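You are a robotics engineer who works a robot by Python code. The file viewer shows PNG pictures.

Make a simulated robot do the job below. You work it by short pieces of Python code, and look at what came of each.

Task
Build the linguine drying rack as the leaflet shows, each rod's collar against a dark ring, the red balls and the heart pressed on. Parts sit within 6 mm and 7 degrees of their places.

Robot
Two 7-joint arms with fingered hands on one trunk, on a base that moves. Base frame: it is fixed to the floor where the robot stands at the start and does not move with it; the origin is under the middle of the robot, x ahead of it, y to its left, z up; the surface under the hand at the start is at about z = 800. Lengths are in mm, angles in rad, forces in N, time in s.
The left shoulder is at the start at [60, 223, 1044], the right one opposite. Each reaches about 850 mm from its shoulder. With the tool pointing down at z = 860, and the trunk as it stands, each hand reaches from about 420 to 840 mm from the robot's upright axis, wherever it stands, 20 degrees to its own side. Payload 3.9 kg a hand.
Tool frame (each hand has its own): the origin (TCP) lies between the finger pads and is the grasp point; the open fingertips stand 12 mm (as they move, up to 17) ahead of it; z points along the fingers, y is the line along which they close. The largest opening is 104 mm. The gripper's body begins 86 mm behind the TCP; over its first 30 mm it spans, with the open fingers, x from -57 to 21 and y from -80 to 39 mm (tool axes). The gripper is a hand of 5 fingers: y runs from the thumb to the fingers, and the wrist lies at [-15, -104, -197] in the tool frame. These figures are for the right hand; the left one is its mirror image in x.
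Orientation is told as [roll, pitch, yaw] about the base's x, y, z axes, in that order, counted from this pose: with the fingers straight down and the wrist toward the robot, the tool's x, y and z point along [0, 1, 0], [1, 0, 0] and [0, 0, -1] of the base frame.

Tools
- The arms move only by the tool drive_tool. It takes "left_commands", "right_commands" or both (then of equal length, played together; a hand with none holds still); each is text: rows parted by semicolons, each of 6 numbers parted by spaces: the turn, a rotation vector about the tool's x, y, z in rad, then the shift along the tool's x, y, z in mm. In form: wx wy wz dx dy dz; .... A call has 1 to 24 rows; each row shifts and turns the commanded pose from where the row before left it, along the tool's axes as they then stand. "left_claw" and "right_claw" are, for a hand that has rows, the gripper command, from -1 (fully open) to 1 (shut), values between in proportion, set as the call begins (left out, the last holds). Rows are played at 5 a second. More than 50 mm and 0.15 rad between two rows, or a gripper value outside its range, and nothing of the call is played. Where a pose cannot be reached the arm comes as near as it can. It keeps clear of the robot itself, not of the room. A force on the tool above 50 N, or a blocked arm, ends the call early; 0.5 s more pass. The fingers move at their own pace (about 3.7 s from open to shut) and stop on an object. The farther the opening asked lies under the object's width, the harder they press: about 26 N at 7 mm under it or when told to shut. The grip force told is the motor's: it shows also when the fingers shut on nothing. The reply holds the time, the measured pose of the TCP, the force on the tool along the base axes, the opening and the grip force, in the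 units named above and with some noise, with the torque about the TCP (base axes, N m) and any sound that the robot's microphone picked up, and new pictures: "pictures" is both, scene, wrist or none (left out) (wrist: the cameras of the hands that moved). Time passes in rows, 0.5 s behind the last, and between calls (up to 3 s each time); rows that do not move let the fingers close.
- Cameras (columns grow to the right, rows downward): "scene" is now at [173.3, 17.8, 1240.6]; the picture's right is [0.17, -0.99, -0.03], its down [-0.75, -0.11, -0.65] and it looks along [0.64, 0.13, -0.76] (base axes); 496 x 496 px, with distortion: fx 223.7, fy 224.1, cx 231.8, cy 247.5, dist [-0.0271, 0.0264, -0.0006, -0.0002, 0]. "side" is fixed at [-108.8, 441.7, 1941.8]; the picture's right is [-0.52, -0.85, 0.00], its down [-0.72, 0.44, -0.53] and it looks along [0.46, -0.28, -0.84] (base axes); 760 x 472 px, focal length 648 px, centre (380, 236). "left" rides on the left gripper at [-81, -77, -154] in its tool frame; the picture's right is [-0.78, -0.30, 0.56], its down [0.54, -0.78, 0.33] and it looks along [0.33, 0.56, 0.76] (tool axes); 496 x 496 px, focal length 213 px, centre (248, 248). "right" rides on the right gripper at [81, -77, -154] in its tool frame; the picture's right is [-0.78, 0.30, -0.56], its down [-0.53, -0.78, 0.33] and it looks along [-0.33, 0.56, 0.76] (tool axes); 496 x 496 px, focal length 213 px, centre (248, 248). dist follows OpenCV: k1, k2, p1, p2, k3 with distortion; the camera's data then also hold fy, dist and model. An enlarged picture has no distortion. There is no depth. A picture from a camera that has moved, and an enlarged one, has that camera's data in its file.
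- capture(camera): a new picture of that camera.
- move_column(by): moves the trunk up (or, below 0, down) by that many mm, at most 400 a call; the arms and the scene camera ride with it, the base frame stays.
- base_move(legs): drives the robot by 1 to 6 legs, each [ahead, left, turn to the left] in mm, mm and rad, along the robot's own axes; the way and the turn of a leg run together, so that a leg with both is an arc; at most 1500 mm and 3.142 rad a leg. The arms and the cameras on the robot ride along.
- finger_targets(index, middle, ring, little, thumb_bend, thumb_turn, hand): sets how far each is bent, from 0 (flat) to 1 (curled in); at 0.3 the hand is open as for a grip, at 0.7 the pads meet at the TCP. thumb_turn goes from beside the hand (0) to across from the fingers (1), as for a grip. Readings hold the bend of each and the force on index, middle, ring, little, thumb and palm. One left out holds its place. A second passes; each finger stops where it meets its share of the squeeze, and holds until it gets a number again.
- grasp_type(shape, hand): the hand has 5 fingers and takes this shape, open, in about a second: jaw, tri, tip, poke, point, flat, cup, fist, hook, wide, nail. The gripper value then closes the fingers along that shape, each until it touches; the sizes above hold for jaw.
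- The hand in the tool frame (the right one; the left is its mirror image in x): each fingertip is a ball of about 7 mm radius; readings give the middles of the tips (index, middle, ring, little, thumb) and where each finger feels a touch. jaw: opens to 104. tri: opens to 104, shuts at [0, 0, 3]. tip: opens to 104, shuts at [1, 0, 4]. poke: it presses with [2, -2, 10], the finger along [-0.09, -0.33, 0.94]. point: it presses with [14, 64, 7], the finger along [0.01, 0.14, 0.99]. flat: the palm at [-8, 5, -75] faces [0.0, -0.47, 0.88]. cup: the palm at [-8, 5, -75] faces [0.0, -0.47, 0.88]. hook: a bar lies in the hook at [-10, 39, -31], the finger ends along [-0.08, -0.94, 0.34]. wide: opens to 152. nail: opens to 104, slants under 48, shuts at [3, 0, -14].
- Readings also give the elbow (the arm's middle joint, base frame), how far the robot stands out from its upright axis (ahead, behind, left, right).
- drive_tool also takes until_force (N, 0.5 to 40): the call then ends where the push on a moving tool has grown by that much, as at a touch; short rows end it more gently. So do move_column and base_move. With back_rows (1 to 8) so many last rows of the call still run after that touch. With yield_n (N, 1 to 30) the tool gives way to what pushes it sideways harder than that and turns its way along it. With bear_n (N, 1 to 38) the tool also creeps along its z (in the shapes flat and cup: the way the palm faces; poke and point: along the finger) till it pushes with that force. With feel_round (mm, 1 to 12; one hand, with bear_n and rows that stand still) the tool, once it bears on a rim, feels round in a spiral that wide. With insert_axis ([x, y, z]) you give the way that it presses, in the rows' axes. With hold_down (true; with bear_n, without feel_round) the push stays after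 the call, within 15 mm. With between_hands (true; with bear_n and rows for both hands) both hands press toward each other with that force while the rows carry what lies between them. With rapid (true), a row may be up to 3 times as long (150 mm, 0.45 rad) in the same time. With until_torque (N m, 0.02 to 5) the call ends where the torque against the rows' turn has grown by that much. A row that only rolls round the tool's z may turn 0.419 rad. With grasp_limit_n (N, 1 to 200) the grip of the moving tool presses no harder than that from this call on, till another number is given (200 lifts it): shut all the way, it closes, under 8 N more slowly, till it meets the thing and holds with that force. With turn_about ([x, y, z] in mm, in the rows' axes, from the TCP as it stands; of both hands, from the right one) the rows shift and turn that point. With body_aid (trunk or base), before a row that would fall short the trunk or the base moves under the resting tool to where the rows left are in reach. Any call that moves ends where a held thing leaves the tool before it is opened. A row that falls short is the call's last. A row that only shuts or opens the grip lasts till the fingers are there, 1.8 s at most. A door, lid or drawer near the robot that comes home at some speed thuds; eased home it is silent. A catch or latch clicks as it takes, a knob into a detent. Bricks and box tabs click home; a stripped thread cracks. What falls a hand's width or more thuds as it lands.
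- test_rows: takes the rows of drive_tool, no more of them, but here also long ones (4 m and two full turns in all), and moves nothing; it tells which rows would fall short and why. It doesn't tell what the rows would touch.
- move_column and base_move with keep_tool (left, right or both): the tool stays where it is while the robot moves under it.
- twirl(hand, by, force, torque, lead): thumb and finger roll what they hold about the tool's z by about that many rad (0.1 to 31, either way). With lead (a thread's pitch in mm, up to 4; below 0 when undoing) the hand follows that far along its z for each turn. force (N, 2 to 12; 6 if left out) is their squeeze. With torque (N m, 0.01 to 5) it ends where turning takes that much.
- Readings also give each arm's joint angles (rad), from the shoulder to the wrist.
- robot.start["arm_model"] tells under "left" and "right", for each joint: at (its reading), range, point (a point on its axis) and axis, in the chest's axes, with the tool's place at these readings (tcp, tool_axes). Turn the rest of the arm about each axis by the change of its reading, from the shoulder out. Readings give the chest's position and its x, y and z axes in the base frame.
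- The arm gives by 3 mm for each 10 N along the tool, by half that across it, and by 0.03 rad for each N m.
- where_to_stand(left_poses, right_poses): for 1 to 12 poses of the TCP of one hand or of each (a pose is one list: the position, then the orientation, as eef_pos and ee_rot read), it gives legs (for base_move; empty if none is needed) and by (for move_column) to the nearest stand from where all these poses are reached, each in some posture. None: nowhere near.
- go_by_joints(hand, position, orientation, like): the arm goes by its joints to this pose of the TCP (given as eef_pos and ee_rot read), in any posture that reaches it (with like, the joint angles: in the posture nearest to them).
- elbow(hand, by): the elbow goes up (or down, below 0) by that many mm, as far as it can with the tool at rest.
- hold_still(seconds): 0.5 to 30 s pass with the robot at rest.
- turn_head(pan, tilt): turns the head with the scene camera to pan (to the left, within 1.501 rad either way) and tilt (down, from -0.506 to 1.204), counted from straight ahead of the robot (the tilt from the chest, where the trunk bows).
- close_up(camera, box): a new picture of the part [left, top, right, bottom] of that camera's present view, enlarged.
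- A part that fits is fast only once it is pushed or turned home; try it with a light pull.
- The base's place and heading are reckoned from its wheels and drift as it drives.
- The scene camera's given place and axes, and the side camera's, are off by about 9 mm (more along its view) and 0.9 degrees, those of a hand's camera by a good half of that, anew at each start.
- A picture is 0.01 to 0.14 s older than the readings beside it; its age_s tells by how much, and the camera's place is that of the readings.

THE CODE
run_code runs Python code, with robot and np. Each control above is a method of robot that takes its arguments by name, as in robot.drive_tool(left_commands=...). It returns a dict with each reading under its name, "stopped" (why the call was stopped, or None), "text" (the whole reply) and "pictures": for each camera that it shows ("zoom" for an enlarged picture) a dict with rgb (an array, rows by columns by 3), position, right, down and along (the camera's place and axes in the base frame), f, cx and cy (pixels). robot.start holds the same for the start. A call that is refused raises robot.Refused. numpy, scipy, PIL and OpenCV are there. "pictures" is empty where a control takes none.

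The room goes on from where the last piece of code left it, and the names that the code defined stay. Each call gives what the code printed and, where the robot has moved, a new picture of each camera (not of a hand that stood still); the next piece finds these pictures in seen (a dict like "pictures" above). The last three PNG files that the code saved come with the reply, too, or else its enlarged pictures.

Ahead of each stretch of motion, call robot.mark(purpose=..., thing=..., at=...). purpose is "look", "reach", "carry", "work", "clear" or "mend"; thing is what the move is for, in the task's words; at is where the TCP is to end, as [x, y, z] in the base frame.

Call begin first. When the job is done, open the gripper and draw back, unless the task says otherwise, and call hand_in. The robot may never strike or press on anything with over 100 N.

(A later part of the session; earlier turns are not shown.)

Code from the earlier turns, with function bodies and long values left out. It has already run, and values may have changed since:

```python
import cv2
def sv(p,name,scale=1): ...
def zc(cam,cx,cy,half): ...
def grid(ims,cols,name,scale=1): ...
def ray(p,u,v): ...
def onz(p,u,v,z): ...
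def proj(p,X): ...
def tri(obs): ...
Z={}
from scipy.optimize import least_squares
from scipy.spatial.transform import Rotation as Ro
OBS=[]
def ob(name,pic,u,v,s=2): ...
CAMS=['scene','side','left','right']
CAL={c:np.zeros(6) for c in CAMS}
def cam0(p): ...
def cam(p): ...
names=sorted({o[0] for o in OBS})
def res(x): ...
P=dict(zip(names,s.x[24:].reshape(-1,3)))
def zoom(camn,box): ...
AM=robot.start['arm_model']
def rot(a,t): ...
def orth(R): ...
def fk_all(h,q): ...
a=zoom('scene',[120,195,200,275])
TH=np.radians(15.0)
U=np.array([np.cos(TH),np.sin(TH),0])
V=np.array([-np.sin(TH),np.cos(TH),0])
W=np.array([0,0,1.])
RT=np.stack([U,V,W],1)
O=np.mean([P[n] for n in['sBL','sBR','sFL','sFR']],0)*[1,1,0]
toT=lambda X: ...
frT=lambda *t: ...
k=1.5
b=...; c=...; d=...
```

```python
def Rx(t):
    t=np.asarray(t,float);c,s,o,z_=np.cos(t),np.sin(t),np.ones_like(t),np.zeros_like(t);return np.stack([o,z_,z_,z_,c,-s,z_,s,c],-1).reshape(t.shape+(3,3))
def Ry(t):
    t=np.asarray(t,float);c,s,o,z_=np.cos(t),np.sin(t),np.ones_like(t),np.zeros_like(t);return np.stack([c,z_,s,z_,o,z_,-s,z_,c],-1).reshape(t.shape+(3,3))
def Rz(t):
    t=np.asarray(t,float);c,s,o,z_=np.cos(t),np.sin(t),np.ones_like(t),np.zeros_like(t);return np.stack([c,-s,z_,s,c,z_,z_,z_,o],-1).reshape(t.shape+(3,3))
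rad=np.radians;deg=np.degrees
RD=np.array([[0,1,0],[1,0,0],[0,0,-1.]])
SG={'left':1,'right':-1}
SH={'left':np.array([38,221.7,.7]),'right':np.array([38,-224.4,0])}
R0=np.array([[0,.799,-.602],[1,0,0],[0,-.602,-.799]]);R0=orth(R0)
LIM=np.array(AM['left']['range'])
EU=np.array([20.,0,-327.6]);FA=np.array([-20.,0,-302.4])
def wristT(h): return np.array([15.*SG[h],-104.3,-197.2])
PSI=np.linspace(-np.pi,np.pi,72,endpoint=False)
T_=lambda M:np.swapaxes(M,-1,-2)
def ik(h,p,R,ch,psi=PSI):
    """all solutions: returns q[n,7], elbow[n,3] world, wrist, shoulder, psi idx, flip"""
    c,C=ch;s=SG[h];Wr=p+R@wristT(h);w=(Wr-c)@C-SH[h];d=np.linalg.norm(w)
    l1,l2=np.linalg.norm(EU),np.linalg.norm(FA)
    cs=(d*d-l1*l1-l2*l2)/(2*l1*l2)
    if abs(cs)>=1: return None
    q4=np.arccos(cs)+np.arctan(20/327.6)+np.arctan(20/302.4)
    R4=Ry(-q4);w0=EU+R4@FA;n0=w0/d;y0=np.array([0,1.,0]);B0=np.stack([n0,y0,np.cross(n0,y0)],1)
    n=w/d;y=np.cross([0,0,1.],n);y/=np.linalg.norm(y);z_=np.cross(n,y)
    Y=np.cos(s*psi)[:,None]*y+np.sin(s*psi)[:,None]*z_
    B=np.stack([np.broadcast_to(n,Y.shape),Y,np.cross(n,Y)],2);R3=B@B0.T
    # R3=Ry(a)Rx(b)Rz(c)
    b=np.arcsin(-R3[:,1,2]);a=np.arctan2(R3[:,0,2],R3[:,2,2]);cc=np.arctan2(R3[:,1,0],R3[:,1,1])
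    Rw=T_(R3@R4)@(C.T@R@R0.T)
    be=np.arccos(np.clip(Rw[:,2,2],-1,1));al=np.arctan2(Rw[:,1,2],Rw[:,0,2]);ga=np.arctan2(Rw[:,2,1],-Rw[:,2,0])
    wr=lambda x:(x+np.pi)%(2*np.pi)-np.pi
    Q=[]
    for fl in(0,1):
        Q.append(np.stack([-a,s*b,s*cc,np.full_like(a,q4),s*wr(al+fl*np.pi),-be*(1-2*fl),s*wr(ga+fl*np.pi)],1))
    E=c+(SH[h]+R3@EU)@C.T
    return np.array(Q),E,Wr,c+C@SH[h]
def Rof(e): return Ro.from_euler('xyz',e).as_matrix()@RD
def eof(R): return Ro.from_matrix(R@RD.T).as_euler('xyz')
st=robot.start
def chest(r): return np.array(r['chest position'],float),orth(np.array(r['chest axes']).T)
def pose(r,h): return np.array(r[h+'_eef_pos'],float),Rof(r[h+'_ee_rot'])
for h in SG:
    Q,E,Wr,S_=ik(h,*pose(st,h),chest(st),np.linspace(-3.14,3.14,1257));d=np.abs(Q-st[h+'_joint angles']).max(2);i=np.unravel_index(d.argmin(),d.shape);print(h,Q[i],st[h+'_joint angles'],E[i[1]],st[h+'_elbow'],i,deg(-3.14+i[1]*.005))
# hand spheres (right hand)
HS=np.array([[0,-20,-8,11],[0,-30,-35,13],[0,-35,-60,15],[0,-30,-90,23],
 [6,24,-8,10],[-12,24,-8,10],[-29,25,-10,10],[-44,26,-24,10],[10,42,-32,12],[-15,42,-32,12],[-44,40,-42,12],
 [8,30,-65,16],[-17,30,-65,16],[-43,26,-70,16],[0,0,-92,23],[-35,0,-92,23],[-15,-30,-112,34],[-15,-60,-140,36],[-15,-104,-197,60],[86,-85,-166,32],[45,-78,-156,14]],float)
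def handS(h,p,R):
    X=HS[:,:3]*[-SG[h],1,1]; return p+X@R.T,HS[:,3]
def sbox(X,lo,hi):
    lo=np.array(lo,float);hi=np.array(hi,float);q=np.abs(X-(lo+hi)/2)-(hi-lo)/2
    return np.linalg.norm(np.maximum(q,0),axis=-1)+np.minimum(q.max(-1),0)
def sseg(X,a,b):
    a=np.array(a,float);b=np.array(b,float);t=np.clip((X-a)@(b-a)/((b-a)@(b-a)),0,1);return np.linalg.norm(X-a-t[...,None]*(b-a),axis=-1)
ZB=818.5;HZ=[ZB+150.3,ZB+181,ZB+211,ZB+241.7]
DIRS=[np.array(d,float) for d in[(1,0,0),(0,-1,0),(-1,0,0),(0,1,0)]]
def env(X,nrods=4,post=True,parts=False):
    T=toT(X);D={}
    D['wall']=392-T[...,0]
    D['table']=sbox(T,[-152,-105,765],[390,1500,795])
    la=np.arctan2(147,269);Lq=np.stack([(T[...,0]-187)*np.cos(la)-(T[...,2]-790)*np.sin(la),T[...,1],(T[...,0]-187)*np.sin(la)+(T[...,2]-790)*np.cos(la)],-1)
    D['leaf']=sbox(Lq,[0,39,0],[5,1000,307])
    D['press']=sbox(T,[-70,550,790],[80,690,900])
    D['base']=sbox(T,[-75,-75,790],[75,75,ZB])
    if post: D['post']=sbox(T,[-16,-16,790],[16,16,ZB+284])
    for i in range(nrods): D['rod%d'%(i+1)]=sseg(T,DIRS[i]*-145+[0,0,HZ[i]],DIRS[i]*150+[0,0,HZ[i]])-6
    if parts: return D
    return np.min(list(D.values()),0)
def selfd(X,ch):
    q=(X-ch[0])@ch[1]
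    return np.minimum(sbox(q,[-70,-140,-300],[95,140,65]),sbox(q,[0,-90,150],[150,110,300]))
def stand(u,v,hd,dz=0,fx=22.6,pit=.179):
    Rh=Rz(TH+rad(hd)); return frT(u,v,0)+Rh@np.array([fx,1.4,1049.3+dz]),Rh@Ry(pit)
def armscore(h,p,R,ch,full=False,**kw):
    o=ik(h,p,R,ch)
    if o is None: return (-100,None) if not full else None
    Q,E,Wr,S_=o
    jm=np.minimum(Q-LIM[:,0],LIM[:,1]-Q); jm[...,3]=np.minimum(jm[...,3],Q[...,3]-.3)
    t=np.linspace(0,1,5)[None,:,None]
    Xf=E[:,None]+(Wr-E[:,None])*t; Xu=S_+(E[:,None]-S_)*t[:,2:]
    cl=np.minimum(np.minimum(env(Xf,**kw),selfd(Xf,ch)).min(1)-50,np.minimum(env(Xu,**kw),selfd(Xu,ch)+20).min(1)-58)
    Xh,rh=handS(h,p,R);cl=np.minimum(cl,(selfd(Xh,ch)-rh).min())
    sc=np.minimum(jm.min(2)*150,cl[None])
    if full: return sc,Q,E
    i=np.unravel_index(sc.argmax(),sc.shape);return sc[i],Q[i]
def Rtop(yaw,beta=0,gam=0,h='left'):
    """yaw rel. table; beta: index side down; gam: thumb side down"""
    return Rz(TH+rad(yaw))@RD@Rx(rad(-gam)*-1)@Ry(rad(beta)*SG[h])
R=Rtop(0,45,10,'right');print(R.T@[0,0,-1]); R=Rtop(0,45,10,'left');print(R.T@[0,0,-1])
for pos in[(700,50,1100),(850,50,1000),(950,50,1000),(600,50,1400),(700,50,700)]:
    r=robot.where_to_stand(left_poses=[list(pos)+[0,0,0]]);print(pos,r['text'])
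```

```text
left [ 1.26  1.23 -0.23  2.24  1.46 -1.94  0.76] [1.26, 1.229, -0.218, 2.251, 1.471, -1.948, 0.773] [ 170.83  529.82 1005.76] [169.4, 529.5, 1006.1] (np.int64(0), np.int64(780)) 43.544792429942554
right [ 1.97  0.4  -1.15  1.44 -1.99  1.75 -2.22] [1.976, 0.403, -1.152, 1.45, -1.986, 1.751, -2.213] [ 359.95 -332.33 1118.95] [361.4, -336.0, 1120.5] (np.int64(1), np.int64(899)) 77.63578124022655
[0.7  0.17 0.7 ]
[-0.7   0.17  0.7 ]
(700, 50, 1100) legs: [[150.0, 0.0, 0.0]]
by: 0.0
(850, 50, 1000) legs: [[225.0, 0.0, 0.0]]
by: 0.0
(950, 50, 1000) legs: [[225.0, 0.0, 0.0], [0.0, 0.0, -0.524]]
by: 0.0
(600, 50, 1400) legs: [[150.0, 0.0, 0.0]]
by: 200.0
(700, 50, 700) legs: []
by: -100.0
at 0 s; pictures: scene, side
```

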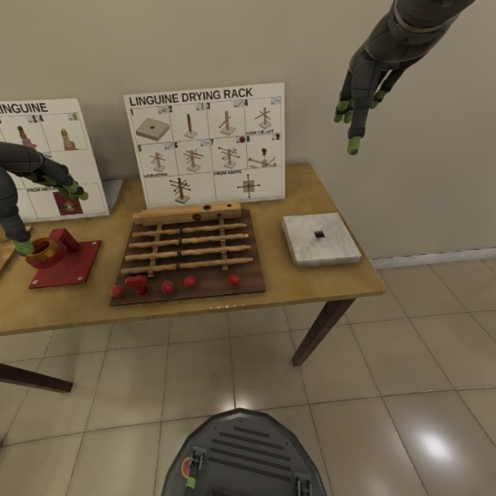

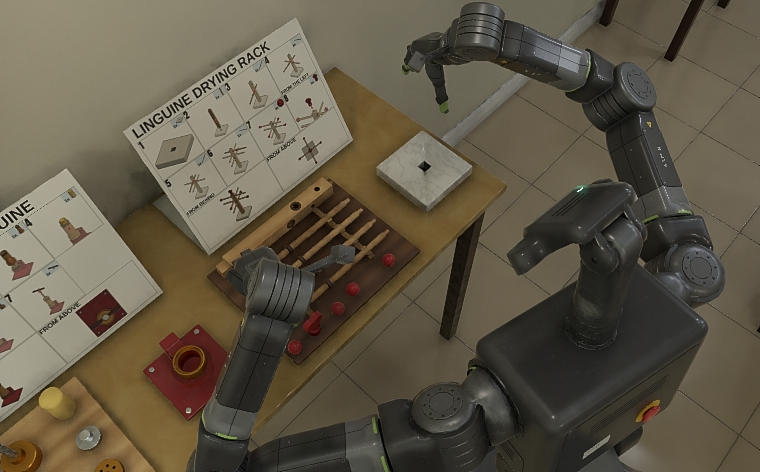

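```python
def Rtop(yaw,beta=0,gam=0,h='left'):
    return Rz(TH+rad(yaw))@RD@Rx(rad(-gam))@Ry(rad(beta)*SG[h])
IX={'left':-1,'right':1}
def Ralign(dt,dw,rho):
    """tool dir dt -> world dir dw (horizontal); rho=0: tool z as far down as possible"""
    dt=np.array(dt,float);dt/=np.linalg.norm(dt)
    ref=np.array([0,0,1.]) if abs(dt[2])<.97 else np.array([0,1.,0])
    a=ref-dt*(ref@dt);a/=np.linalg.norm(a)
    b=rot(dw,rad(rho))@np.array([0,0,-1.])
    return np.stack([dw,b,np.cross(dw,b)],1)@np.stack([dt,a,np.cross(dt,a)],1).T
def hclear(h,p,R,**kw):
    X,r=handS(h,p,R);d=env(X,**kw)-r; d[[0,4,5,6,7]]+=25;return d.min()
FAM={}
for h in SG:
    for i in range(4):
        d=RT@DIRS[i];c=frT(0,0,HZ[i]);L=[]
        off=55 if h=='left' else 90
        for rho in range(-90,91,15):
            R=Ralign([-1,0,0],d,rho);ps=[c-d*(off+175),c-d*off]
            cl=min(hclear(h,p,R,nrods=i) for p in ps)
            if cl>5:L.append((rho,[(p,R) for p in ps],dict(nrods=i)))
        FAM['rod%d'%(i+1),h]=L
        for be in (0,30,55):
            L=[]
            for rho in range(-180,180,20):
                R=Ralign([IX[h]*np.sin(rad(be)),0,np.cos(rad(be))],-d,rho);ps=[c+d*168,c+d*148]
                cl=min(hclear(h,p,R) for p in ps)
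                if cl>12:L.append((rho,[(p,R) for p in ps[:1]],{}))
            FAM['ball%d_%d'%(i+1,be),h]=L
def famscore(key,ch):
    best=(-100,None,None)
    for par,ps,kw in FAM[key]:
        o=[armscore(key[1],p,R,ch,**kw) for p,R in ps];sc=min(x[0] for x in o)
        if sc>best[0]:best=(sc,par,o)
    return best
import time;t0=time.time()
print('start stand',toT([0,0,0]))
stands=[(-556,262,-15,0),(-556,262,-15,150),(-450,250,-15,0),(-450,250,-15,150),(-380,200,-15,0),(-380,200,-15,150),(-400,350,-35,0),(-400,350,-35,150),(-350,380,-45,150),(-480,50,0,150)]
print(stands)
for key in sorted(FAM):
    print('%-10s %-6s'%key,' '.join('%4d/%-5s'%famscore(key,stand(*s_))[:2] for s_ in stands))
print(time.time()-t0)
```

```text
start stand [-556.28  261.73    0.  ]
[(-556, 262, -15, 0), (-556, 262, -15, 150), (-450, 250, -15, 0), (-450, 250, -15, 150), (-380, 200, -15, 0), (-380, 200, -15, 150), (-400, 350, -35, 0), (-400, 350, -35, 150), (-350, 380, -45, 150), (-480, 50, 0, 150)]
ball1_0    left   -100/None  -100/None  -100/None  -100/None  -100/None  -100/None  -100/None  -100/None  -100/None  -100/None 
ball1_0    right  -100/None  -100/None  -100/None  -100/None  -100/None  -100/None  -100/None  -100/None  -100/None  -100/None 
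ball1_30   left   -100/None  -100/None  -100/None  -100/None  -100/None  -100/None  -100/None  -100/None  -100/None  -100/None 
ball1_30   right  -100/None  -100/None  -100/None  -100/None  -100/None  -100/None  -100/None  -100/None  -100/None  -100/None 
ball1_55   left   -100/None  -100/None  -100/None  -100/None  -100/None  -100/None  -100/None  -100/None    24/0     -100/None 
ball1_55   right  -100/None  -100/None  -100/None  -100/None  -100/None  -100/None  -100/None  -100/None  -100/None  -100/None 
ball2_0    left   -100/None  -100/None  -100/None  -100/None  -100/None  -100/None  -100/None  -100/None  -100/None  -100/None 
ball2_0    right    67/-80     16/-60    105/-40     99/-40    123/-40    123/-20     20/-80   -100/None  -100/None   135/-120 
ball2_30   left   -100/None  -100/None  -100/None  -100/None  -100/None  -100/None  -100/None  -100/None  -100/None  -100/None 
ball2_30   right   110/-40     83/-20    131/-40    155/-40    117/-80    120/20      81/-40     47/-20   -100/None   130/-80  
ball2_55   left   -100/None  -100/None  -100/None  -100/None  -100/None  -100/None  -100/None  -100/None  -100/None   -92/-100 
ball2_55   right   155/-80    149/-20    143/-100   160/-80    121/-120   116/-100   137/-80    132/-20    101/-20    123/-100 
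ball3_0    left     38/-120    52/-120    -7/-180     9/-160   -28/160    -23/-180    -4/-120    14/-120     5/-120   -15/-180 
ball3_0    right     1/120     52/-180   -40/140     25/-180   -57/-180     2/140     15/100     53/140     69/140    -15/-180 
ball3_30   left     56/-140    68/-160     3/140     19/160    -16/120     -9/120      9/-180    29/-160    20/-160     8/120  
ball3_30   right    18/160     72/-140   -22/-180    43/-140   -37/-120    26/-160    34/140     73/-160    89/-180     8/-120 
ball3_55   left     71/-160    86/-160    38/-180    51/-180   -16/120    -12/-180    41/-160    55/-160    46/-160    63/-180 
ball3_55   right    57/160    112/-180    13/160     76/-180   -16/-180    54/-180    68/100    111/160     91/100     61/-180 
ball4_0    left    138/-20    140/-20    121/-80    127/-80     75/-100    93/-120    65/-100    84/-120    52/-140   123/-20  
ball4_0    right    -2/80      -1/100      0/60       4/120    -16/160     -8/120      4/60      15/120     20/120   -100/None 
ball4_30   left    128/-40    143/-60    117/-100   125/-100    94/-140   107/-140    85/-140   105/-180    72/-180   123/-60  
ball4_30   right    10/160     12/140     14/100     17/160     -4/-160     3/-180    15/-180    30/160     34/160    -44/140  
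ball4_55   left    114/-20    128/-40    100/-40    120/-60     95/-60     98/-80    106/-80    121/-100    80/-100   118/-40  
ball4_55   right    42/100     38/160     36/60      46/160     14/60      23/160     44/160     60/160     66/160     -8/80   
rod1       left     78/-60     77/-60     19/-30     53/-60     -1/-15      2/-30     37/-45     58/-75     53/-75     44/-30  
rod1       right    87/45      89/45      59/90      80/60      21/90      65/75      77/15      86/30      89/15      65/90   
rod2       left     63/15      67/0       66/-15     71/-30     67/-45     84/-60     67/-45     90/-60     94/-75     82/-45  
rod2       right    67/30      70/45      64/0       62/0       41/-15     40/-15     51/-15     59/90      56/0       13/0    
rod3       left   -100/None  -100/None    17/60    -100/None    88/15      97/15      75/30      93/15      97/15    -100/None 
rod3       right  -100/None  -100/None  -100/None  -100/None  -100/None  -100/None  -100/None  -100/None  -100/None  -100/None 
rod4       left   -100/None  -100/None  -100/None  -100/None  -100/None  -100/None  -100/None  -100/None  -100/None   -37/-75  
rod4       right   109/-75    114/-60     70/-60     84/-45     54/-60     55/-30    100/-75    104/-60    113/-60     75/-45  
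5.235211372375488
at 0 s; pictures: none, as the robot has not moved
```

```python
kw0=dict(nrods=0,post=False)
FAM['postpick','left']=[(be,[(frT(113,350,826),Rtop(0,be,0,'left')),(frT(0,0,ZB+108),rot(U,-np.pi/2)@Rtop(0,be,0,'left'))],kw0) for be in(0,20)]
FAM['rodpick','left']=[(0,[(frT(u,378,817),Rtop(0)) for u in(-17,60)],dict(nrods=2))]
FAM['rodpick','right']=[(0,[(frT(-55,415,817),Rtop(0))],dict(nrods=3))]
FAM['hold','right']=[(be,[(frT(0,0,ZB+100),rot(U,np.pi/2)@Rtop(0,be,0,'right'))],dict(nrods=3)) for be in(0,20)]
FAM['heart','left']=[(be,[(frT(-100,433,835),Rtop(0,be)),(frT(0,0,1150),Rtop(0,be))],{}) for be in(0,-30)]
FAM['bpick55','left']=[(y,[(frT(-102,484,808),Rtop(y,55,10,'left'))],{}) for y in(-60,-90,-120,-150)]
FAM['bpick55','right']=[(y,[(frT(-100,224,808),Rtop(y,55,10,'right'))],{}) for y in(60,90,120,150)]
FAM['bpick0','left']=[(y,[(frT(-104,372,808),Rtop(y,0,0,'left'))],{}) for y in(0,-45,-90)]
FAM['bpick0','right']=[(y,[(frT(-95,322,808),Rtop(y,0,0,'right'))],{}) for y in(0,45,90)]
keys=[('postpick','left'),('rodpick','left'),('rodpick','right'),('hold','right'),('rod1','left'),('rod2','left'),('rod3','left'),('rod4','right'),('ball1_55','left'),('ball2_0','right'),('ball3_0','right'),('ball3_0','left'),('ball3_55','right'),('ball3_55','left'),('ball4_0','left'),('heart','left'),('bpick55','left'),('bpick55','right'),('bpick0','left'),('bpick0','right')]
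print(' '*22,' '.join((k[0][:1]+k[0][-4:]+k[1][0]).rjust(6) for k in keys))
t0=time.time()
for s_ in [(-556,262,-15,150)]+[(u,v,hd,170) for u in(-480,-440,-400,-360) for v,hd in((180,-15),(200,-25),(260,-25),(260,-35),(330,-35))]:
    ch=stand(*s_);print('%-22s'%(s_,),' '.join('%6d'%famscore(k,ch)[0] for k in keys))
print(time.time()-t0)
```

```text
ppickl rpickl rpickr hholdr rrod1l rrod2l rrod3l rrod4r b1_55l bl2_0r bl3_0r bl3_0l b3_55r b3_55l bl4_0l heartl bck55l bck55r bick0l bick0r
(-556, 262, -15, 150)     104     75     -7     92     77     67   -100    114   -100     16     52     52    112     86    140     44     72    101     79     65
(-480, 180, -15, 170)      90     42    -39     92     55     82   -100     91   -100    119     36     24     84     80    123     42     85     95     67     39
(-480, 200, -25, 170)      77     29    -51     92     54     82     53     98   -100    109     50     38     99     83    115     35     66     93     53     27
(-480, 260, -25, 170)      74     30    -19     92     58     82     -1    102   -100     60     51     43    109     88    126     19     64     96     46     52
(-480, 260, -35, 170)      72     18    -40     69     58     82     75    122   -100   -100     63     50    116     85    117     20     70    100     38     29
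(-480, 330, -35, 170)      66     25     -8     59     73     82     31    116   -100   -100     76     47    121     84    130      5     53    100     33     56
(-440, 180, -15, 170)      75     26    -31     92     43     82     62     80   -100    126     27     -1     74     43    118     32     73     75     50     34
(-440, 200, -25, 170)      65     14    -41     92     50     80     93     92   -100    111     34     18     87     54    111     27     53     85     38     34
(-440, 260, -25, 170)      66     16    -11     92     50     82     75     93   -100     94     41     20     97     60    117     11     61     81     30     56
(-440, 260, -35, 170)      64      5    -28     92     58     82     97    104   -100     49     51     32    111     70     99     14     68     94     23     38
(-440, 330, -35, 170)      62     12      1     64     70     86     75    120   -100   -100     65     34    119     72    107      0     53     92     19     66
(-400, 180, -15, 170)      62     12    -26     92     18     80     97     62   -100    132     12    -16     66      7    109     25     60     37     35     29
(-400, 200, -25, 170)      52      2    -32     92     35     80     97     81     24    116     24     -9     76     20     91     22     79     50     25     29
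(-400, 260, -25, 170)      51      3     -5     92     35     90     97     88   -100     96     33      3     86     44     95      5     60     67     17     39
(-400, 260, -35, 170)      47     -5    -18     92     56     79     97     98     24     88     42     14     99     58     78     11     69     79     11     35
(-400, 330, -35, 170)      45      2      9     91     53     90     97     97   -100   -100     56     21    113     60     87     -4     53     77      6     52
(-360, 180, -15, 170)      51      0    -23     92     -9     84     97     61     24    129     -3    -38     54    -22     87     13     78     16     22     20
(-360, 200, -25, 170)      37     -7    -26     92      9     80     96     66     47    120     13    -21     68    -11     71     17     81     16     14     18
(-360, 260, -25, 170)      42     -5     -1     92     12     87     97     66     24    100     28     -7     79     10     75      3     61     39      5     37
(-360, 260, -35, 170)      32    -12    -14     92     31     84     96     89     47     90     34      0     88     26     60     11     69     54      2     34
(-360, 330, -35, 170)      44     -4     -7     92     36     91     97     91     24     47     50      7    103     31     69     -4     54     64     -2     52
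4.748323440551758
at 0 s; pictures: none, as the robot has not moved
```

```python
FAM['rodpick2','right']=[((be,g),[(frT(-55,415,817),Rtop(0,be,g,'right'))],dict(nrods=3)) for be in(0,-15) for g in(0,-10,10)]
keys=[('postpick','left'),('rodpick','left'),('rodpick2','right'),('hold','right'),('rod1','left'),('rod2','left'),('rod3','left'),('rod4','left'),('rod4','right'),('ball1_55','left'),('ball2_0','right'),('ball3_0','right'),('ball3_55','right'),('ball3_55','left'),('ball4_0','left'),('heart','left'),('bpick55','left'),('bpick55','right'),('bpick0','left'),('bpick0','right')]
print(' '*22,' '.join((k[0][:1]+k[0][-4:]+k[1][0]).rjust(6) for k in keys))
for s_ in [(-556,262,-15,150),(-430,120,-25,200),(-450,80,-25,200),(-450,80,-15,200),(-420,140,-30,200),(-400,160,-30,200),(-430,300,-20,170),(-410,330,-20,170),(-410,330,-25,200),(-430,330,-25,100)]:
    ch=stand(*s_);print('%-22s'%(s_,),' '.join('%6d'%famscore(k,ch)[0] for k in keys))
print(famscore(('rodpick','right'),stand(-430,300,-20,170)))
print(famscore(('rod4','left'),stand(-430,120,-25,200)))
pl=lambda p,R:[float(x) for x in list(p)+list(eof(R))]
print(robot.where_to_stand(right_poses=[pl(frT(-55,415,817),Rtop(0))])['text'])
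print(robot.where_to_stand(left_poses=[pl(frT(113,350,826),Rtop(0)),pl(frT(0,0,ZB+108),rot(U,-np.pi/2)@Rtop(0))])['text'])
```

```text
ppickl rpickl rick2r hholdr rrod1l rrod2l rrod3l rrod4l rrod4r b1_55l bl2_0r bl3_0r b3_55r b3_55l bl4_0l heartl bck55l bck55r bick0l bick0r
(-556, 262, -15, 150)     104     75     22     92     77     67   -100   -100    114   -100     16     52    112     86    140     44     72    101     79     65
(-430, 120, -25, 200)      66     32    -47     92     51     77     94     12     96     24    139     20     96     30    103     19     86     49     65      2
(-450, 80, -25, 200)       66     46   -100     92     47     73     93     36     93     13    149     18     98     31    106     35     79     50     79    -21
(-450, 80, -15, 200)       68     52    -67     92     50     82     75     -3     87   -100    145     -4     87     42    112     34     96     64     79      0
(-420, 140, -30, 200)      62     24    -41     92     52     72     96     20    101     43    131     31     99     28    102     14     72     44     56      4
(-400, 160, -30, 200)      52     16    -27     92     41     72     96      5     89     47    127     34     94     23     96     13     70     37     45     15
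(-430, 300, -20, 170)      66     25     44     92     57     67     31   -100     88   -100     80     41     98     52    128      3     53     68     31     73
(-410, 330, -20, 170)      66     25     53     92     46     52     38   -100     88   -100     70     46     99     39    123     -2     53     61     26     73
(-410, 330, -25, 200)      66     30     51     92     56     70     60   -100     93   -100     31     63    107     45    121     10     59     82     32     75
(-430, 330, -25, 100)      58      0     42     89     55     69     45   -100     97   -100     58     23     80     52    106    -33     35     43      2     72
(np.float64(17.446479301737167), 0, [(np.float64(17.446479301737167), array([ 0.87, -0.29, -1.58,  1.53,  0.08, -1.61,  1.32]))])
(np.float64(12.263766845905577), -45, [(np.float64(12.263766845905577), array([ 1.82, -0.32, -1.57,  0.91,  1.5 , -1.61, -1.48])), (np.float64(91.12469688296355), array([ 2.05,  0.22, -1.81,  1.79,  1.7 , -1.4 , -1.18]))])
legs: [[0.0, 75.0, 0.0]]
by: 0.0
legs: []
by: 0.0
at 0 s; pictures: scene, side
```

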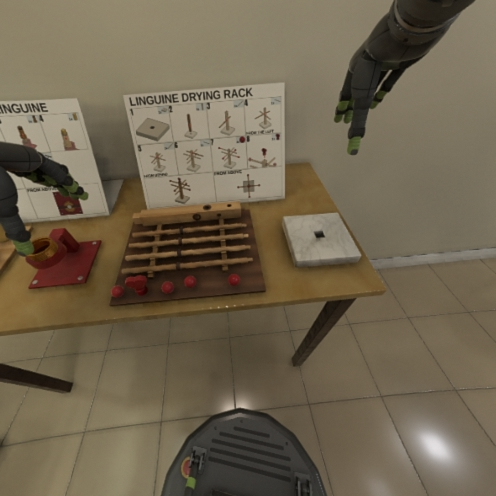

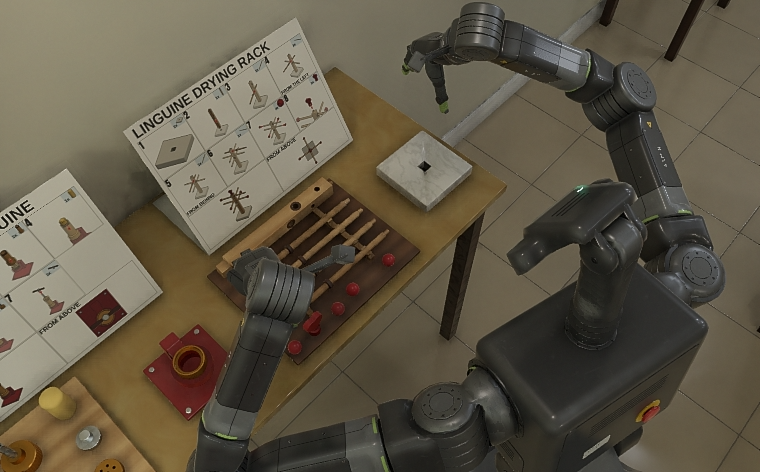

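```python
from scipy.ndimage import map_coordinates,gaussian_filter,gaussian_filter1d
SIZE={'scene':(496,496),'side':(760,472),'left':(496,496),'right':(496,496)}
F0={'scene':223.7,'side':648.,'left':213.,'right':213.}
for c in CAMS: CAL[c]=np.r_[CAL[c][:6],0,0,0]
def intr(p):
    k=CAL[p['cam']];zf=p['f']/F0[p['cam']];return p['f']*(1+k[6]),p['cx']+k[7]*zf,p['cy']+k[8]*zf
def ray(p,u,v):
    c,R=cam(p);f,cx,cy=intr(p); d=R@np.array([(u-cx)/f,(v-cy)/f,1.]); return c,d/np.linalg.norm(d)
def proj(p,X):
    c,R=cam(p);f,cx,cy=intr(p); q=(np.asarray(X,float)-c)@R;zz=np.maximum(q[...,2],1e-3)
    return np.stack([cx+f*q[...,0]/zz,cy+f*q[...,1]/zz],-1)
def cap(c):
    p=robot.capture(camera=c)['pictures'][c];p['cam']=c;return p
def lookat(c,X,rmm=None,full=None,minhalf=41):
    """zoom on 3D point(s)"""
    full=full or cap(c);X=np.atleast_2d(X);uv=proj(full,X);Wd,Hd=SIZE[c]
    if rmm:
        cc,R=cam(full);m=rmm*full['f']/np.maximum(((X-cc)@R)[:,2],30);uv=np.r_[uv-m[:,None],uv+m[:,None]]
    uv=np.clip(uv,0,[Wd,Hd]);lo,hi=uv.min(0),uv.max(0);ce=(lo+hi)/2;asp=Wd/Hd
    hh=min(max((hi-lo)[1]/2,(hi-lo)[0]/2/asp,minhalf),Hd/2);hw=hh*asp
    ce=np.clip(ce,[hw,hh],[Wd-hw,Hd-hh]);return zoom(c,[ce[0]-hw,ce[1]-hh,ce[0]+hw,ce[1]+hh])
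def gray(p): return p['rgb'].astype(np.float32)@np.array([.3,.55,.15],np.float32)
def warp(p,pl_):
    o,a,b,w,h,res=pl_['o'],pl_['a'],pl_['b'],pl_['w'],pl_['h'],pl_['res']
    jj,ii=np.meshgrid(np.arange(int(w/res)),np.arange(int(h/res)))
    uv=(proj(p,o+jj[...,None]*res*a+ii[...,None]*res*b)-.5).astype(np.float32);g=gray(p)
    uv=np.clip(uv,-50,2000)
    return cv2.remap(g,uv[...,0],uv[...,1],cv2.INTER_CUBIC),(uv[...,0]>1)&(uv[...,1]>1)&(uv[...,0]<g.shape[1]-2)&(uv[...,1]<g.shape[0]-2)
Lp={n:tri([(Z[o[1]],o[2],o[3]) for o in OBS if o[0]==n])[0] for n in['LTL','LTR','LBR']}
un=lambda v:np.asarray(v,float)/np.linalg.norm(v)
a=un(Lp['LTR']-Lp['LTL']);b=Lp['LBR']-Lp['LTR'];b=un(b-a*(a@b))
PL={'L':dict(o=Lp['LTL']-25*a-25*b,a=a,b=b,w=475,h=356,res=.5,half=22),'M':dict(o=frT(100,100,ZB),a=-V,b=-U,w=200,h=200,res=.4,half=30)}
Z['sd_leaf']=zoom('side',[120,10,360,255]);Z['sc_leaf']=zoom('scene',[120,70,290,240]);Z['l_leaf']=zoom('left',[140,0,390,250]);Z['r_leaf']=zoom('right',[0,0,250,250])
def mktemplate(n,pic,inset,N,md):
    pl_=PL[n];g,m=warp(pic,pl_);pl_['g']=g;mk=np.zeros(g.shape,np.uint8);k=int(inset/pl_['res']);mk[k:-k,k:-k]=1
    pl_['f']=cv2.goodFeaturesToTrack(gaussian_filter(g,1.5),N,.0005,md/pl_['res'],mask=mk,blockSize=21)[:,0].astype(int)
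mktemplate('L',Z['sd_leaf'],40,30,35);mktemplate('M',Z['sd_base'],42,14,20)
def match(n,p,srch=10,thr=.75):
    pl_=PL[n];g,m=warp(p,pl_);hp=lambda x:gaussian_filter(x,1.3)-gaussian_filter(x,9);g=hp(g);t=hp(pl_['g']);H=pl_['half'];S=int(srch/pl_['res']);out=[]
    for k,(j,i) in enumerate(pl_['f']):
        if not m[i-H:i+H+1,j-H:j+H+1].all(): continue
        c=cv2.matchTemplate(g[i-H-S:i+H+S+1,j-H-S:j+H+S+1],t[i-H:i+H+1,j-H:j+H+1],cv2.TM_CCOEFF_NORMED)
        y,x=np.unravel_index(c.argmax(),c.shape)
        if c[y,x]<thr or min(x,y)==0 or max(x,y)==2*S: continue
        dx=.5*(c[y,x-1]-c[y,x+1])/(c[y,x-1]-2*c[y,x]+c[y,x+1]);dy=.5*(c[y-1,x]-c[y+1,x])/(c[y-1,x]-2*c[y,x]+c[y+1,x])
        out.append((k,j,i,j+x+dx-S,i+y+dy-S))
    out=np.array(out)
    if len(out)<5: return []
    Hm,inl=cv2.findHomography(out[:,1:3],out[:,3:5],cv2.RANSAC,1.2)
    if Hm is None: return []
    out=out[inl[:,0]>0]
    return [('%s%02d'%(n,k),*proj(p,pl_['o']+pl_['res']*(x*pl_['a']+y*pl_['b']))) for k,j,i,x,y in out]
for n,ks in dict(L=['sd_leaf','sc_leaf','l_leaf','r_leaf'],M=['sd_base','sc_base','r_base']).items():
    for k in ks: print(k,len(match(n,Z[k])))
vis=[]
for n in PL:
    g=np.clip(PL[n]['g']*1.5,0,255).astype(np.uint8);g=np.dstack([g]*3).copy()
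    for j,i in PL[n]['f']: cv2.circle(g,(int(j),int(i)),4,(255,0,0),1)
    vis.append(g)
grid(vis,2,'a.png')
```

```text
Traceback (most recent call last):
  File "code14", line 30, in <module>
    Lp={n:tri([(Z[o[1]],o[2],o[3]) for o in OBS if o[0]==n])[0] for n in['LTL','LTR','LBR']}
          ~~~^^^^^^^^^^^^^^^^^^^^^^^^^^^^^^^^^^^^^^^^^^^^^^^
  File "code3", line 16, in tri
    c,d=ray(p,u,v);M=np.eye(3)-np.outer(d,d);A+=M;b+=M@c;L.append((c,M))
        ~~~^^^^^^^
  File "code14", line 9, in ray
    c,R=cam(p);f,cx,cy=intr(p); d=R@np.array([(u-cx)/f,(v-cy)/f,1.]); return c,d/np.linalg.norm(d)
        ~~~^^^
  File "code5", line 20, in cam
    return c+R@k[:3],R@Ro.from_rotvec(k[3:]).as_matrix()
                       ~~~~~~~~~~~~~~^^^^^^^
ValueError: Expected `rot_vec` to have shape (3,) or (N, 3), got (6,)
at 0 s; pictures: none, as the robot has not moved
```

```python
def cam(p):
    c,R=cam0(p); k=CAL[p['cam']][:6]+p.get('dk',0)
    return c+R@k[:3],R@Ro.from_rotvec(k[3:6]).as_matrix()
Lp={n:tri([(Z[o[1]],o[2],o[3]) for o in OBS if o[0]==n])[0] for n in['LTL','LTR','LBR']}
un=lambda v:np.asarray(v,float)/np.linalg.norm(v)
a=un(Lp['LTR']-Lp['LTL']);b=Lp['LBR']-Lp['LTR'];b=un(b-a*(a@b))
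PL={'L':dict(o=Lp['LTL']-25*a-25*b,a=a,b=b,w=475,h=356,res=.5,half=22),'M':dict(o=frT(100,100,ZB),a=-V,b=-U,w=200,h=200,res=.4,half=30)}
Z['sd_leaf']=zoom('side',[120,10,360,255]);Z['sc_leaf']=zoom('scene',[120,70,290,240]);Z['l_leaf']=zoom('left',[140,0,390,250]);Z['r_leaf']=zoom('right',[0,0,250,250])
def mktemplate(n,pic,inset,N,md):
    pl_=PL[n];g,m=warp(pic,pl_);pl_['g']=g;mk=np.zeros(g.shape,np.uint8);k=int(inset/pl_['res']);mk[k:-k,k:-k]=1
    pl_['f']=cv2.goodFeaturesToTrack(gaussian_filter(g,1.5),N,.0005,md/pl_['res'],mask=mk,blockSize=21)[:,0].astype(int)
mktemplate('L',Z['sd_leaf'],40,30,35);mktemplate('M',Z['sd_base'],42,14,20)
def match(n,p,srch=10,thr=.75):
    pl_=PL[n];g,m=warp(p,pl_);hp=lambda x:gaussian_filter(x,1.3)-gaussian_filter(x,9);g=hp(g);t=hp(pl_['g']);H=pl_['half'];S=int(srch/pl_['res']);out=[]
    for k,(j,i) in enumerate(pl_['f']):
        if not m[i-H:i+H+1,j-H:j+H+1].all(): continue
        c=cv2.matchTemplate(g[i-H-S:i+H+S+1,j-H-S:j+H+S+1],t[i-H:i+H+1,j-H:j+H+1],cv2.TM_CCOEFF_NORMED)
        y,x=np.unravel_index(c.argmax(),c.shape)
        if c[y,x]<thr or min(x,y)==0 or max(x,y)==2*S: continue
        dx=.5*(c[y,x-1]-c[y,x+1])/(c[y,x-1]-2*c[y,x]+c[y,x+1]);dy=.5*(c[y-1,x]-c[y+1,x])/(c[y-1,x]-2*c[y,x]+c[y+1,x])
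        out.append((k,j,i,j+x+dx-S,i+y+dy-S))
    out=np.array(out)
    if len(out)<5: return []
    Hm,inl=cv2.findHomography(out[:,1:3],out[:,3:5],cv2.RANSAC,1.2)
    if Hm is None: return []
    out=out[inl[:,0]>0]
    return [('%s%02d'%(n,k),*proj(p,pl_['o']+pl_['res']*(x*pl_['a']+y*pl_['b']))) for k,j,i,x,y in out]
for n,ks in dict(L=['sd_leaf','sc_leaf','l_leaf','r_leaf'],M=['sd_base','sc_base','r_base']).items():
    for k in ks: print(k,len(match(n,Z[k])))
# edge fitter
def circ(c,n,r,N=40,a0=0,a1=2*np.pi):
    n=un(n);e1=un(np.cross(n,[.3,.2,1] if abs(n[2])<.8 else [1,0,0]));e2=np.cross(n,e1);t=np.linspace(a0,a1,N,endpoint=False)[:,None]
    return c+r*(np.cos(t)*e1+np.sin(t)*e2),-np.sin(t)*e1+np.cos(t)*e2
def sph(c,r,cc,N=40):
    d=cc-c;L=np.linalg.norm(d);return circ(c+d/L*r*r/L,d,r*np.sqrt(1-(r/L)**2),N)
def line(a,b,N=15):
    t=np.linspace(0,1,N)[:,None];return a+(b-a)*t,np.tile(un(b-a),(N,1))
def cyl(a,b,r,cc,N=15):
    d=un(b-a);e=cc-a;e=e-d*(e@d);L=np.linalg.norm(e);e/=L;s=np.cross(d,e)
    return cat([line(a+o,b+o,N) for o in[e*r*r/L+k*s*r*np.sqrt(1-(r/L)**2) for k in(1,-1)]])
def cat(L): return np.concatenate([l[0] for l in L]),np.concatenate([l[1] for l in L])
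def feat(p):
    if 'ft' not in p:
        l=np.log(gaussian_filter(p['rgb'].astype(np.float32),(.8,.8,0))+60);m=l.mean(2,keepdims=True);p['ft']=m+2*(l-m)
    return p['ft']
def detect(p,X,Tn,rmm,thr=.012):
    uv=proj(p,X);t=proj(p,X+Tn*.1)-uv;t/=np.linalg.norm(t,axis=1)[:,None];nr=np.stack([-t[:,1],t[:,0]],1)
    c,R=cam(p);ppm=p['f']/np.median((X-c)@R[:,2]);rg=max(rmm*ppm,2.);s=np.arange(-rg-1,rg+1.01,.25)
    q=uv[:,None]+nr[:,None]*s[None,:,None]-.5;F=feat(p)
    pr=0
    for o in(-1.5,0,1.5): pr=pr+np.stack([map_coordinates(F[...,k],[q[...,1]+o*t[:,1:2],q[...,0]+o*t[:,0:1]],order=1,mode='nearest') for k in range(3)],-1)/3
    g=np.linalg.norm(gaussian_filter1d(pr,2,axis=1,order=1,mode='nearest'),axis=2)*4
    pk=(g>=np.roll(g,1,1))&(g>=np.roll(g,-1,1))&(np.abs(s)<=rg)
    gw=g*pk*np.exp(-.5*(s/rg)**2);i=gw.argmax(1);gm=(g*pk)[np.arange(len(i)),i]
    ok=(gm>thr)&(uv>2).all(1)&(uv<np.array(F.shape[1::-1])-2).all(1)
    return uv+nr*s[i][:,None],nr,ok,ppm
def fit(model,x0,pics,sig,rngs=(4,2,1,.6),show=None,thr=.012):
    x0=np.array(x0,float);x=x0.copy();sig=np.array(sig,float)
    for rm in rngs:
        D=[detect(p,*model(x,p),rm,thr) for p in pics]
        def rs(x): return np.concatenate([(((proj(p,model(x,p)[0])-e)*nr).sum(1)/ppm)[ok]/.3 for p,(e,nr,ok,ppm) in zip(pics,D)])
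        cs=max(rm/1.2,.7)
        def f(x): r=rs(x);return np.r_[np.sign(r)*cs*np.sqrt(np.log1p((r/cs)**2)),(x-x0)/sig]
        x=least_squares(f,x,x_scale=sig).x
    r=rs(x)*.3;fit.q=(len(r),round(float(np.median(np.abs(r))),2) if len(r) else 9);fit.D=D
    if show is not None:
        for p in pics: show.append(draw(p,model(x,p)[0]))
    return x
def draw(p,X,col=(0,255,255),gain=1.4,im=None):
    im=np.clip(p['rgb']*gain,0,255).astype(np.uint8).copy() if im is None else im
    for u,v in proj(p,np.atleast_2d(X)):
        if abs(u)+abs(v)<5000: cv2.circle(im,(int((u-.5)*16),int((v-.5)*16)),12,col,-1,cv2.LINE_AA,4)
    return im
vis=[]
for c in['scene','side','left']:
    p=lookat(c,P['b2'],20);x=fit(lambda x,p:sph(x[:3],x[3],cam(p)[0]),[*P['b2'],13],[p],[1,1,1,5],show=vis);print(c,x,fit.q)
for c in['scene','right','left']:
    p=lookat(c,P['h2'],20);x=fit(lambda x,p:circ(x[:3],W,x[3]),[*P['h2'],11.7],[p],[1,1,1,5],rngs=(2.5,1,.6),show=vis);print(c,x,fit.q)
grid([v[:,:496] if v.shape[1]==496 else v[:,132:628] for v in vis],3,'a.png')
```

```text
sd_leaf 30
sc_leaf 30
l_leaf 24
r_leaf 16
sd_base 14
sc_base 12
r_base 12
scene [430.14 177.6  805.93  13.04] (40, 0.09)
side [429.51 177.62 805.56  13.11] (40, 0.16)
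left [429.67 177.97 805.58  13.13] (40, 0.04)
scene [642.99 188.44 841.68  11.54] (40, 0.04)
right [642.99 188.48 841.73  11.6 ] (35, 0.04)
left [643.03 189.08 841.82  11.55] (40, 0.0)
at 0 s; pictures: a.png
```

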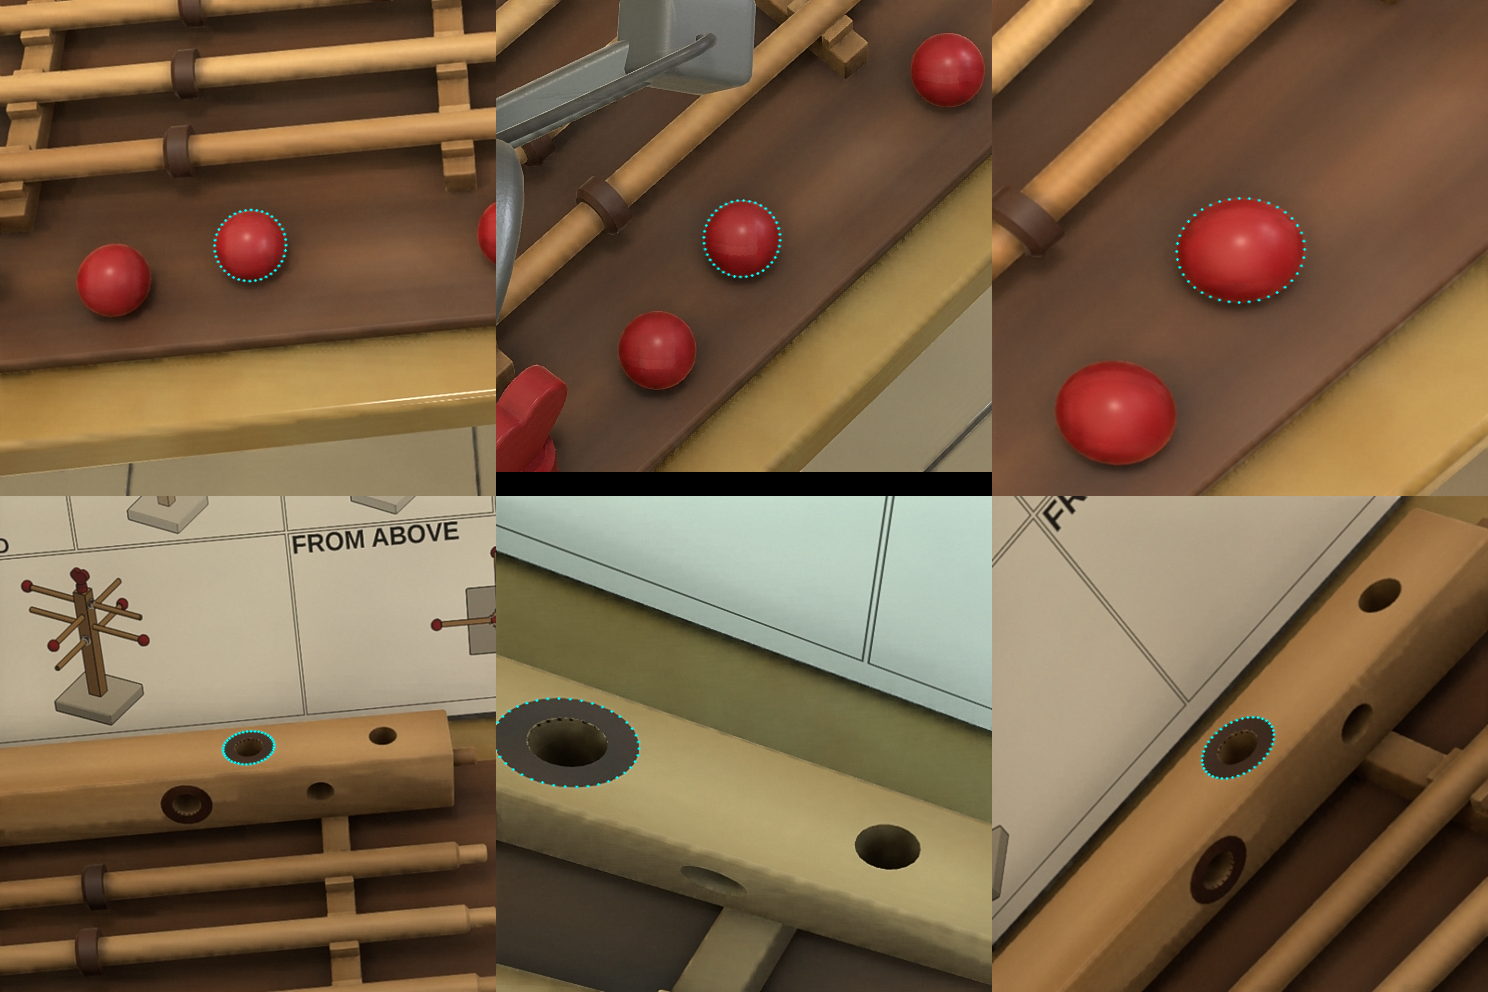

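```python
import scipy.sparse as sp, scipy.sparse.linalg as spl
SHOTS=[];LM={};STAND=[0]
for n in PL:
    for k,(j,i) in enumerate(PL[n]['f']): LM['%s%02d'%(n,k)]=PL[n]['o']+PL[n]['res']*(j*PL[n]['a']+i*PL[n]['b'])
for n in['b1','b2','b3','b4','h1','h2','h4']: LM[n]=P[n].copy()
LM['S']=O+[0,0,ZB]
def sq(c,h,yaw=0,N=8):
    R=RT@Rz(yaw);k=[c+R@np.array([a*h,b*h,0]) for a,b in[(1,1),(1,-1),(-1,-1),(-1,1)]]
    return cat([line(k[i]*.88+k[(i+1)%4]*.12,k[i]*.12+k[(i+1)%4]*.88,N) for i in range(4)])
ACT={b:(lambda x,p:sph(x,13.05,cam(p)[0])) for b in['b1','b2','b3','b4']}
ACT.update(h2=lambda x,p:circ(x,W,11.55),h1=lambda x,p:circ(x,U,11.55),h4=lambda x,p:circ(x,W,6.3),S=lambda x,p:sq(x,11.3))
PLACT=['L','M']
def inview(full,X,m=0):
    uv=proj(full,X);c,R=cam(full);return ((uv>m)&(uv<np.array(SIZE[full['cam']])-m)).all(-1)&((X-c)@R[:,2]>20)
def survey(cams=CAMS,skip=(),verbose=True):
    for c in cams:
        full=cap(c);obs=[]
        def add(n,p,u,v,sg): obs.append((n,(u-p['cx'])/p['f'],(v-p['cy'])/p['f'],sg))
        for n in PLACT:
            X=np.array([LM[k] for k in LM if k[0]==n]);X=X[inview(full,X)]
            if len(X)>=5:
                p=lookat(c,X,18,full)
                for k,u,v in match(n,p): add(k,p,u,v,.25/p['f']+.0002)
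        for n,m in ACT.items():
            if n in skip or (c,n) in skip or not inview(full,LM[n],6): continue
            p=lookat(c,LM[n],20,full)
            try: x=fit(m,LM[n],[p],[3,3,3],rngs=(5,2.5,1,.6) if n[0] in 'bS' else (3,1.5,.8,.6))
            except Exception as e: continue
            if fit.q[0]>=28 and fit.q[1]<.2: add(n,p,*proj(p,x),.0004 if c!='side' else .0002)
        if len(obs)>=2: SHOTS.append(dict(cam=c,pose=cam0(full),stand=STAND[0],obs=obs))
        if verbose: print(c,{g:sum(o[0][0]==g for o in obs) for g in 'LM'},[o[0] for o in obs if o[0][0] not in 'LM'])
def kabsch(A,B):
    a,b=A.mean(0),B.mean(0);u,s,vt=np.linalg.svd((B-b).T@(A-a));R=u@np.diag([1,1,np.linalg.det(u@vt)])@vt;return R,b-R@a
STT={}
def ba(it=6,verbose=True):
    global O,ZB,U,V,RT,TH
    nm=list(LM);ix={n:i for i,n in enumerate(nm)}
    ob_=[(si,ix[o[0]],o[1],o[2],o[3]) for si,s in enumerate(SHOTS) for o in s['obs'] if o[0] in ix]
    A=np.array(ob_);si=A[:,0].astype(int);li=A[:,1].astype(int);ns=len(SHOTS)
    ci=np.array([CAMS.index(s['cam']) for s in SHOTS]);ti=np.array([STAND[0] if s['cam']=='side' else s['stand'] for s in SHOTS])
    C0=np.array([s['pose'][0] for s in SHOTS]);Rr=np.array([s['pose'][1] for s in SHOTS])
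    K=np.array([CAL[c] for c in CAMS]);D=np.array([s.get('d',np.zeros(6)) for s in SHOTS]);X=np.array([LM[n] for n in nm]);X0=X.copy();Tt=np.array([STT.get(i,np.zeros(3)) for i in range(STAND[0]+1)])
    def r(K,D,X,Tt):
        k=K[ci,:6]+D;c=C0+np.einsum('nij,nj->ni',Rr,k[:,:3]);R=Rr@Ro.from_rotvec(k[:,3:]).as_matrix()
        Rs=Rz(Tt[ti,2]);c=np.einsum('nij,nj->ni',Rs,c)+np.c_[Tt[ti,:2],np.zeros(ns)];R=Rs@R
        q=np.einsum('ni,nij->nj',X[li]-c[si],R[si]);kk=K[ci[si]];f0=np.array([F0[c] for c in CAMS])[ci[si]]
        return ((q[:,:2]/q[:,2:]*(1+kk[:,6:7])+kk[:,7:9]/f0[:,None]-A[:,2:4])/A[:,4:5]).ravel()
    sK=np.array([[6,6,10,.01,.01,.01,.004,1,1]]*2+[[3,3,5,.006,.006,.006,.004,1,1]]*2)
    sD=np.array([[.3,.3,.3,.0015,.0015,.0015] if s['cam']!='side' else [.01,.01,.01,1e-5,1e-5,1e-5] for s in SHOTS])
    sT=np.array([[15,15,.03]]*STAND[0]+[[1e-3,1e-3,1e-6]])
    for _ in range(it):
        Bk=[K,D,X,Tt];r0=r(*Bk);w=1/np.sqrt(1+(r0/2)**2);rows=[];cols=[];vals=[];off=0
        for bi,(idx,eps) in enumerate([(ci[si],[1e-3]*3+[1e-6]*4+[1e-3]*2),(si,[1e-3]*3+[1e-6]*3),(li,[1e-3]*3),(ti[si],[1e-3,1e-3,1e-6])]):
            for j,e in enumerate(eps):
                B2=[b.copy() for b in Bk];B2[bi][:,j]+=e
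                rows.append(np.arange(len(r0)));cols.append(off+np.repeat(idx,2)*len(eps)+j);vals.append((r(*B2)-r0)/e*w)
            off+=Bk[bi].size
        J=sp.csr_matrix((np.concatenate(vals),(np.concatenate(rows),np.concatenate(cols))),shape=(len(r0),off))
        sg=np.r_[sK.ravel(),sD.ravel(),np.full(X.size,1e3),sT.ravel()];pv=np.r_[K.ravel(),D.ravel(),(X-X0).ravel(),Tt.ravel()]
        Hh=(J.T@J).toarray()+np.diag(sg**-2.);g=J.T@(r0*w)+pv/sg**2;o2=K.size+D.size
        for gname,s_ in(('M',.3),('b',.15)):
            ii=np.array([ix[n] for n in nm if n[0]==gname or (gname=='M' and n=='S')]);M=(np.eye(len(ii))-1/len(ii))/s_**2;jj=o2+ii*3+2;Hh[np.ix_(jj,jj)]+=M;g[jj]+=M@X[ii,2]
        for n in nm:
            if n[0]=='F': j=o2+ix[n]*3+2;Hh[j,j]+=1;g[j]+=X[ix[n],2]
        dx=-np.linalg.solve(Hh,g);off=0
        for b in Bk: b+=dx[off:off+b.size].reshape(b.shape);off+=b.size
    for c,k in zip(CAMS,K): CAL[c]=k
    for s,d in zip(SHOTS,D): s['d']=d
    for n,x in zip(nm,X): LM[n]=x
    for i,t in enumerate(Tt): STT[i]=t
    for n,pl_ in PL.items():
        A_=np.array([pl_['o']+pl_['res']*(j*pl_['a']+i*pl_['b']) for j,i in pl_['f']]);R,t=kabsch(A_,np.array([LM['%s%02d'%(n,k)] for k in range(len(A_))]))
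        pl_['o']=R@pl_['o']+t;pl_['a']=R@pl_['a'];pl_['b']=R@pl_['b']
    O=LM['S']*[1,1,0];ZB=LM['S'][2];TH=np.arctan2(-PL['M']['b'][1],-PL['M']['b'][0]);RT=Rz(TH);U,V=RT[:,0],RT[:,1]
    HZ[:]=[ZB+150,ZB+180,ZB+210,ZB+240]
    if verbose:
        r0=r(K,D,X,Tt);cov=np.sqrt(np.diag(np.linalg.inv(Hh)))
        print('med res',np.median(np.abs(r0)).round(2),'out',[(SHOTS[si[i//2]]['cam'],int(si[i//2]),nm[li[i//2]]) for i in np.where(np.abs(r0)>5)[0]][:8],'shot noise',np.abs(D[:,:3]).max().round(2),np.abs(D[:,3:]).max().round(4))
        for i,c in enumerate(CAMS): print(c,CAL[c][:3],deg(CAL[c][3:6]),CAL[c][6:]*[100,1,1],'+-',cov[9*i:9*i+3])
        print('S',LM['S'],'+-',cov[o2+3*ix['S']:][:3],'TH',deg(TH).round(2),'stands',Tt[:-1]*[1,1,57.3])
survey()
for si_,pic,pts in[(0,'sc_all',dict(F1=(777,694),F0=(705,574),F2=(828,561))),(1,'sd_all',dict(F1=(1426,608),F0=(1199,457),F2=(1369,309)))]:
    p=Z[pic]
    for n,(u,v) in pts.items():
        SHOTS[si_]['obs'].append((n,(u/2-p['cx'])/p['f'],(v/2-p['cy'])/p['f'],.8/p['f']));LM[n]=onz(p,u/2,v/2,0)
ba()
for n in['b1','b2','b3','b4','h1','h2','h4']:print(n,toT(LM[n]))
```

```text
scene {'L': 30, 'M': 12} ['b1', 'b2', 'b3', 'b4', 'h2', 'h1', 'h4', 'S']
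side {'L': 30, 'M': 14} ['b1', 'b2', 'b3', 'b4', 'h2', 'h1', 'h4', 'S']
left {'L': 23, 'M': 0} ['b1', 'b2', 'b3', 'b4', 'h2', 'h1', 'h4']
right {'L': 16, 'M': 11} ['h2', 'h4', 'S']
med res 0.05 out [] shot noise 0.02 0.0005
scene [-1.97 -8.   15.27] [-0.45 -0.91  0.25] [0.16 0.14 0.13] +- [2.36 2.49 3.38]
side [ 0.61 -2.05  0.67] [ 0.05 -0.13  0.18] [ 0.06  0.01 -0.14] +- [3.37 3.18 7.67]
left [-0.29  1.14  1.76] [-0.13 -0.22 -0.21] [-0.04 -0.01 -0.1 ] +- [2.15 2.26 3.16]
right [ 0.91  2.31 -3.19] [-0.49 -0.1   0.13] [-0.06  0.01 -0.1 ] +- [2.4  2.23 3.43]
S [ 603.84 -107.18  819.9 ] +- [3.8  3.18 4.84] TH 14.9 stands []
b1 [-101.3   224.14  809.66]
b2 [-95.85 321.06 809.72]
b3 [-105.04  370.43  809.69]
b4 [-103.25  481.23  809.64]
h1 [ 95.78 307.   828.6 ]
h2 [111.92 276.75 844.84]
h4 [111.86 216.33 844.74]
at 0 s; pictures: 085_zoom.png, 086_zoom.png, 087_zoom.png
```

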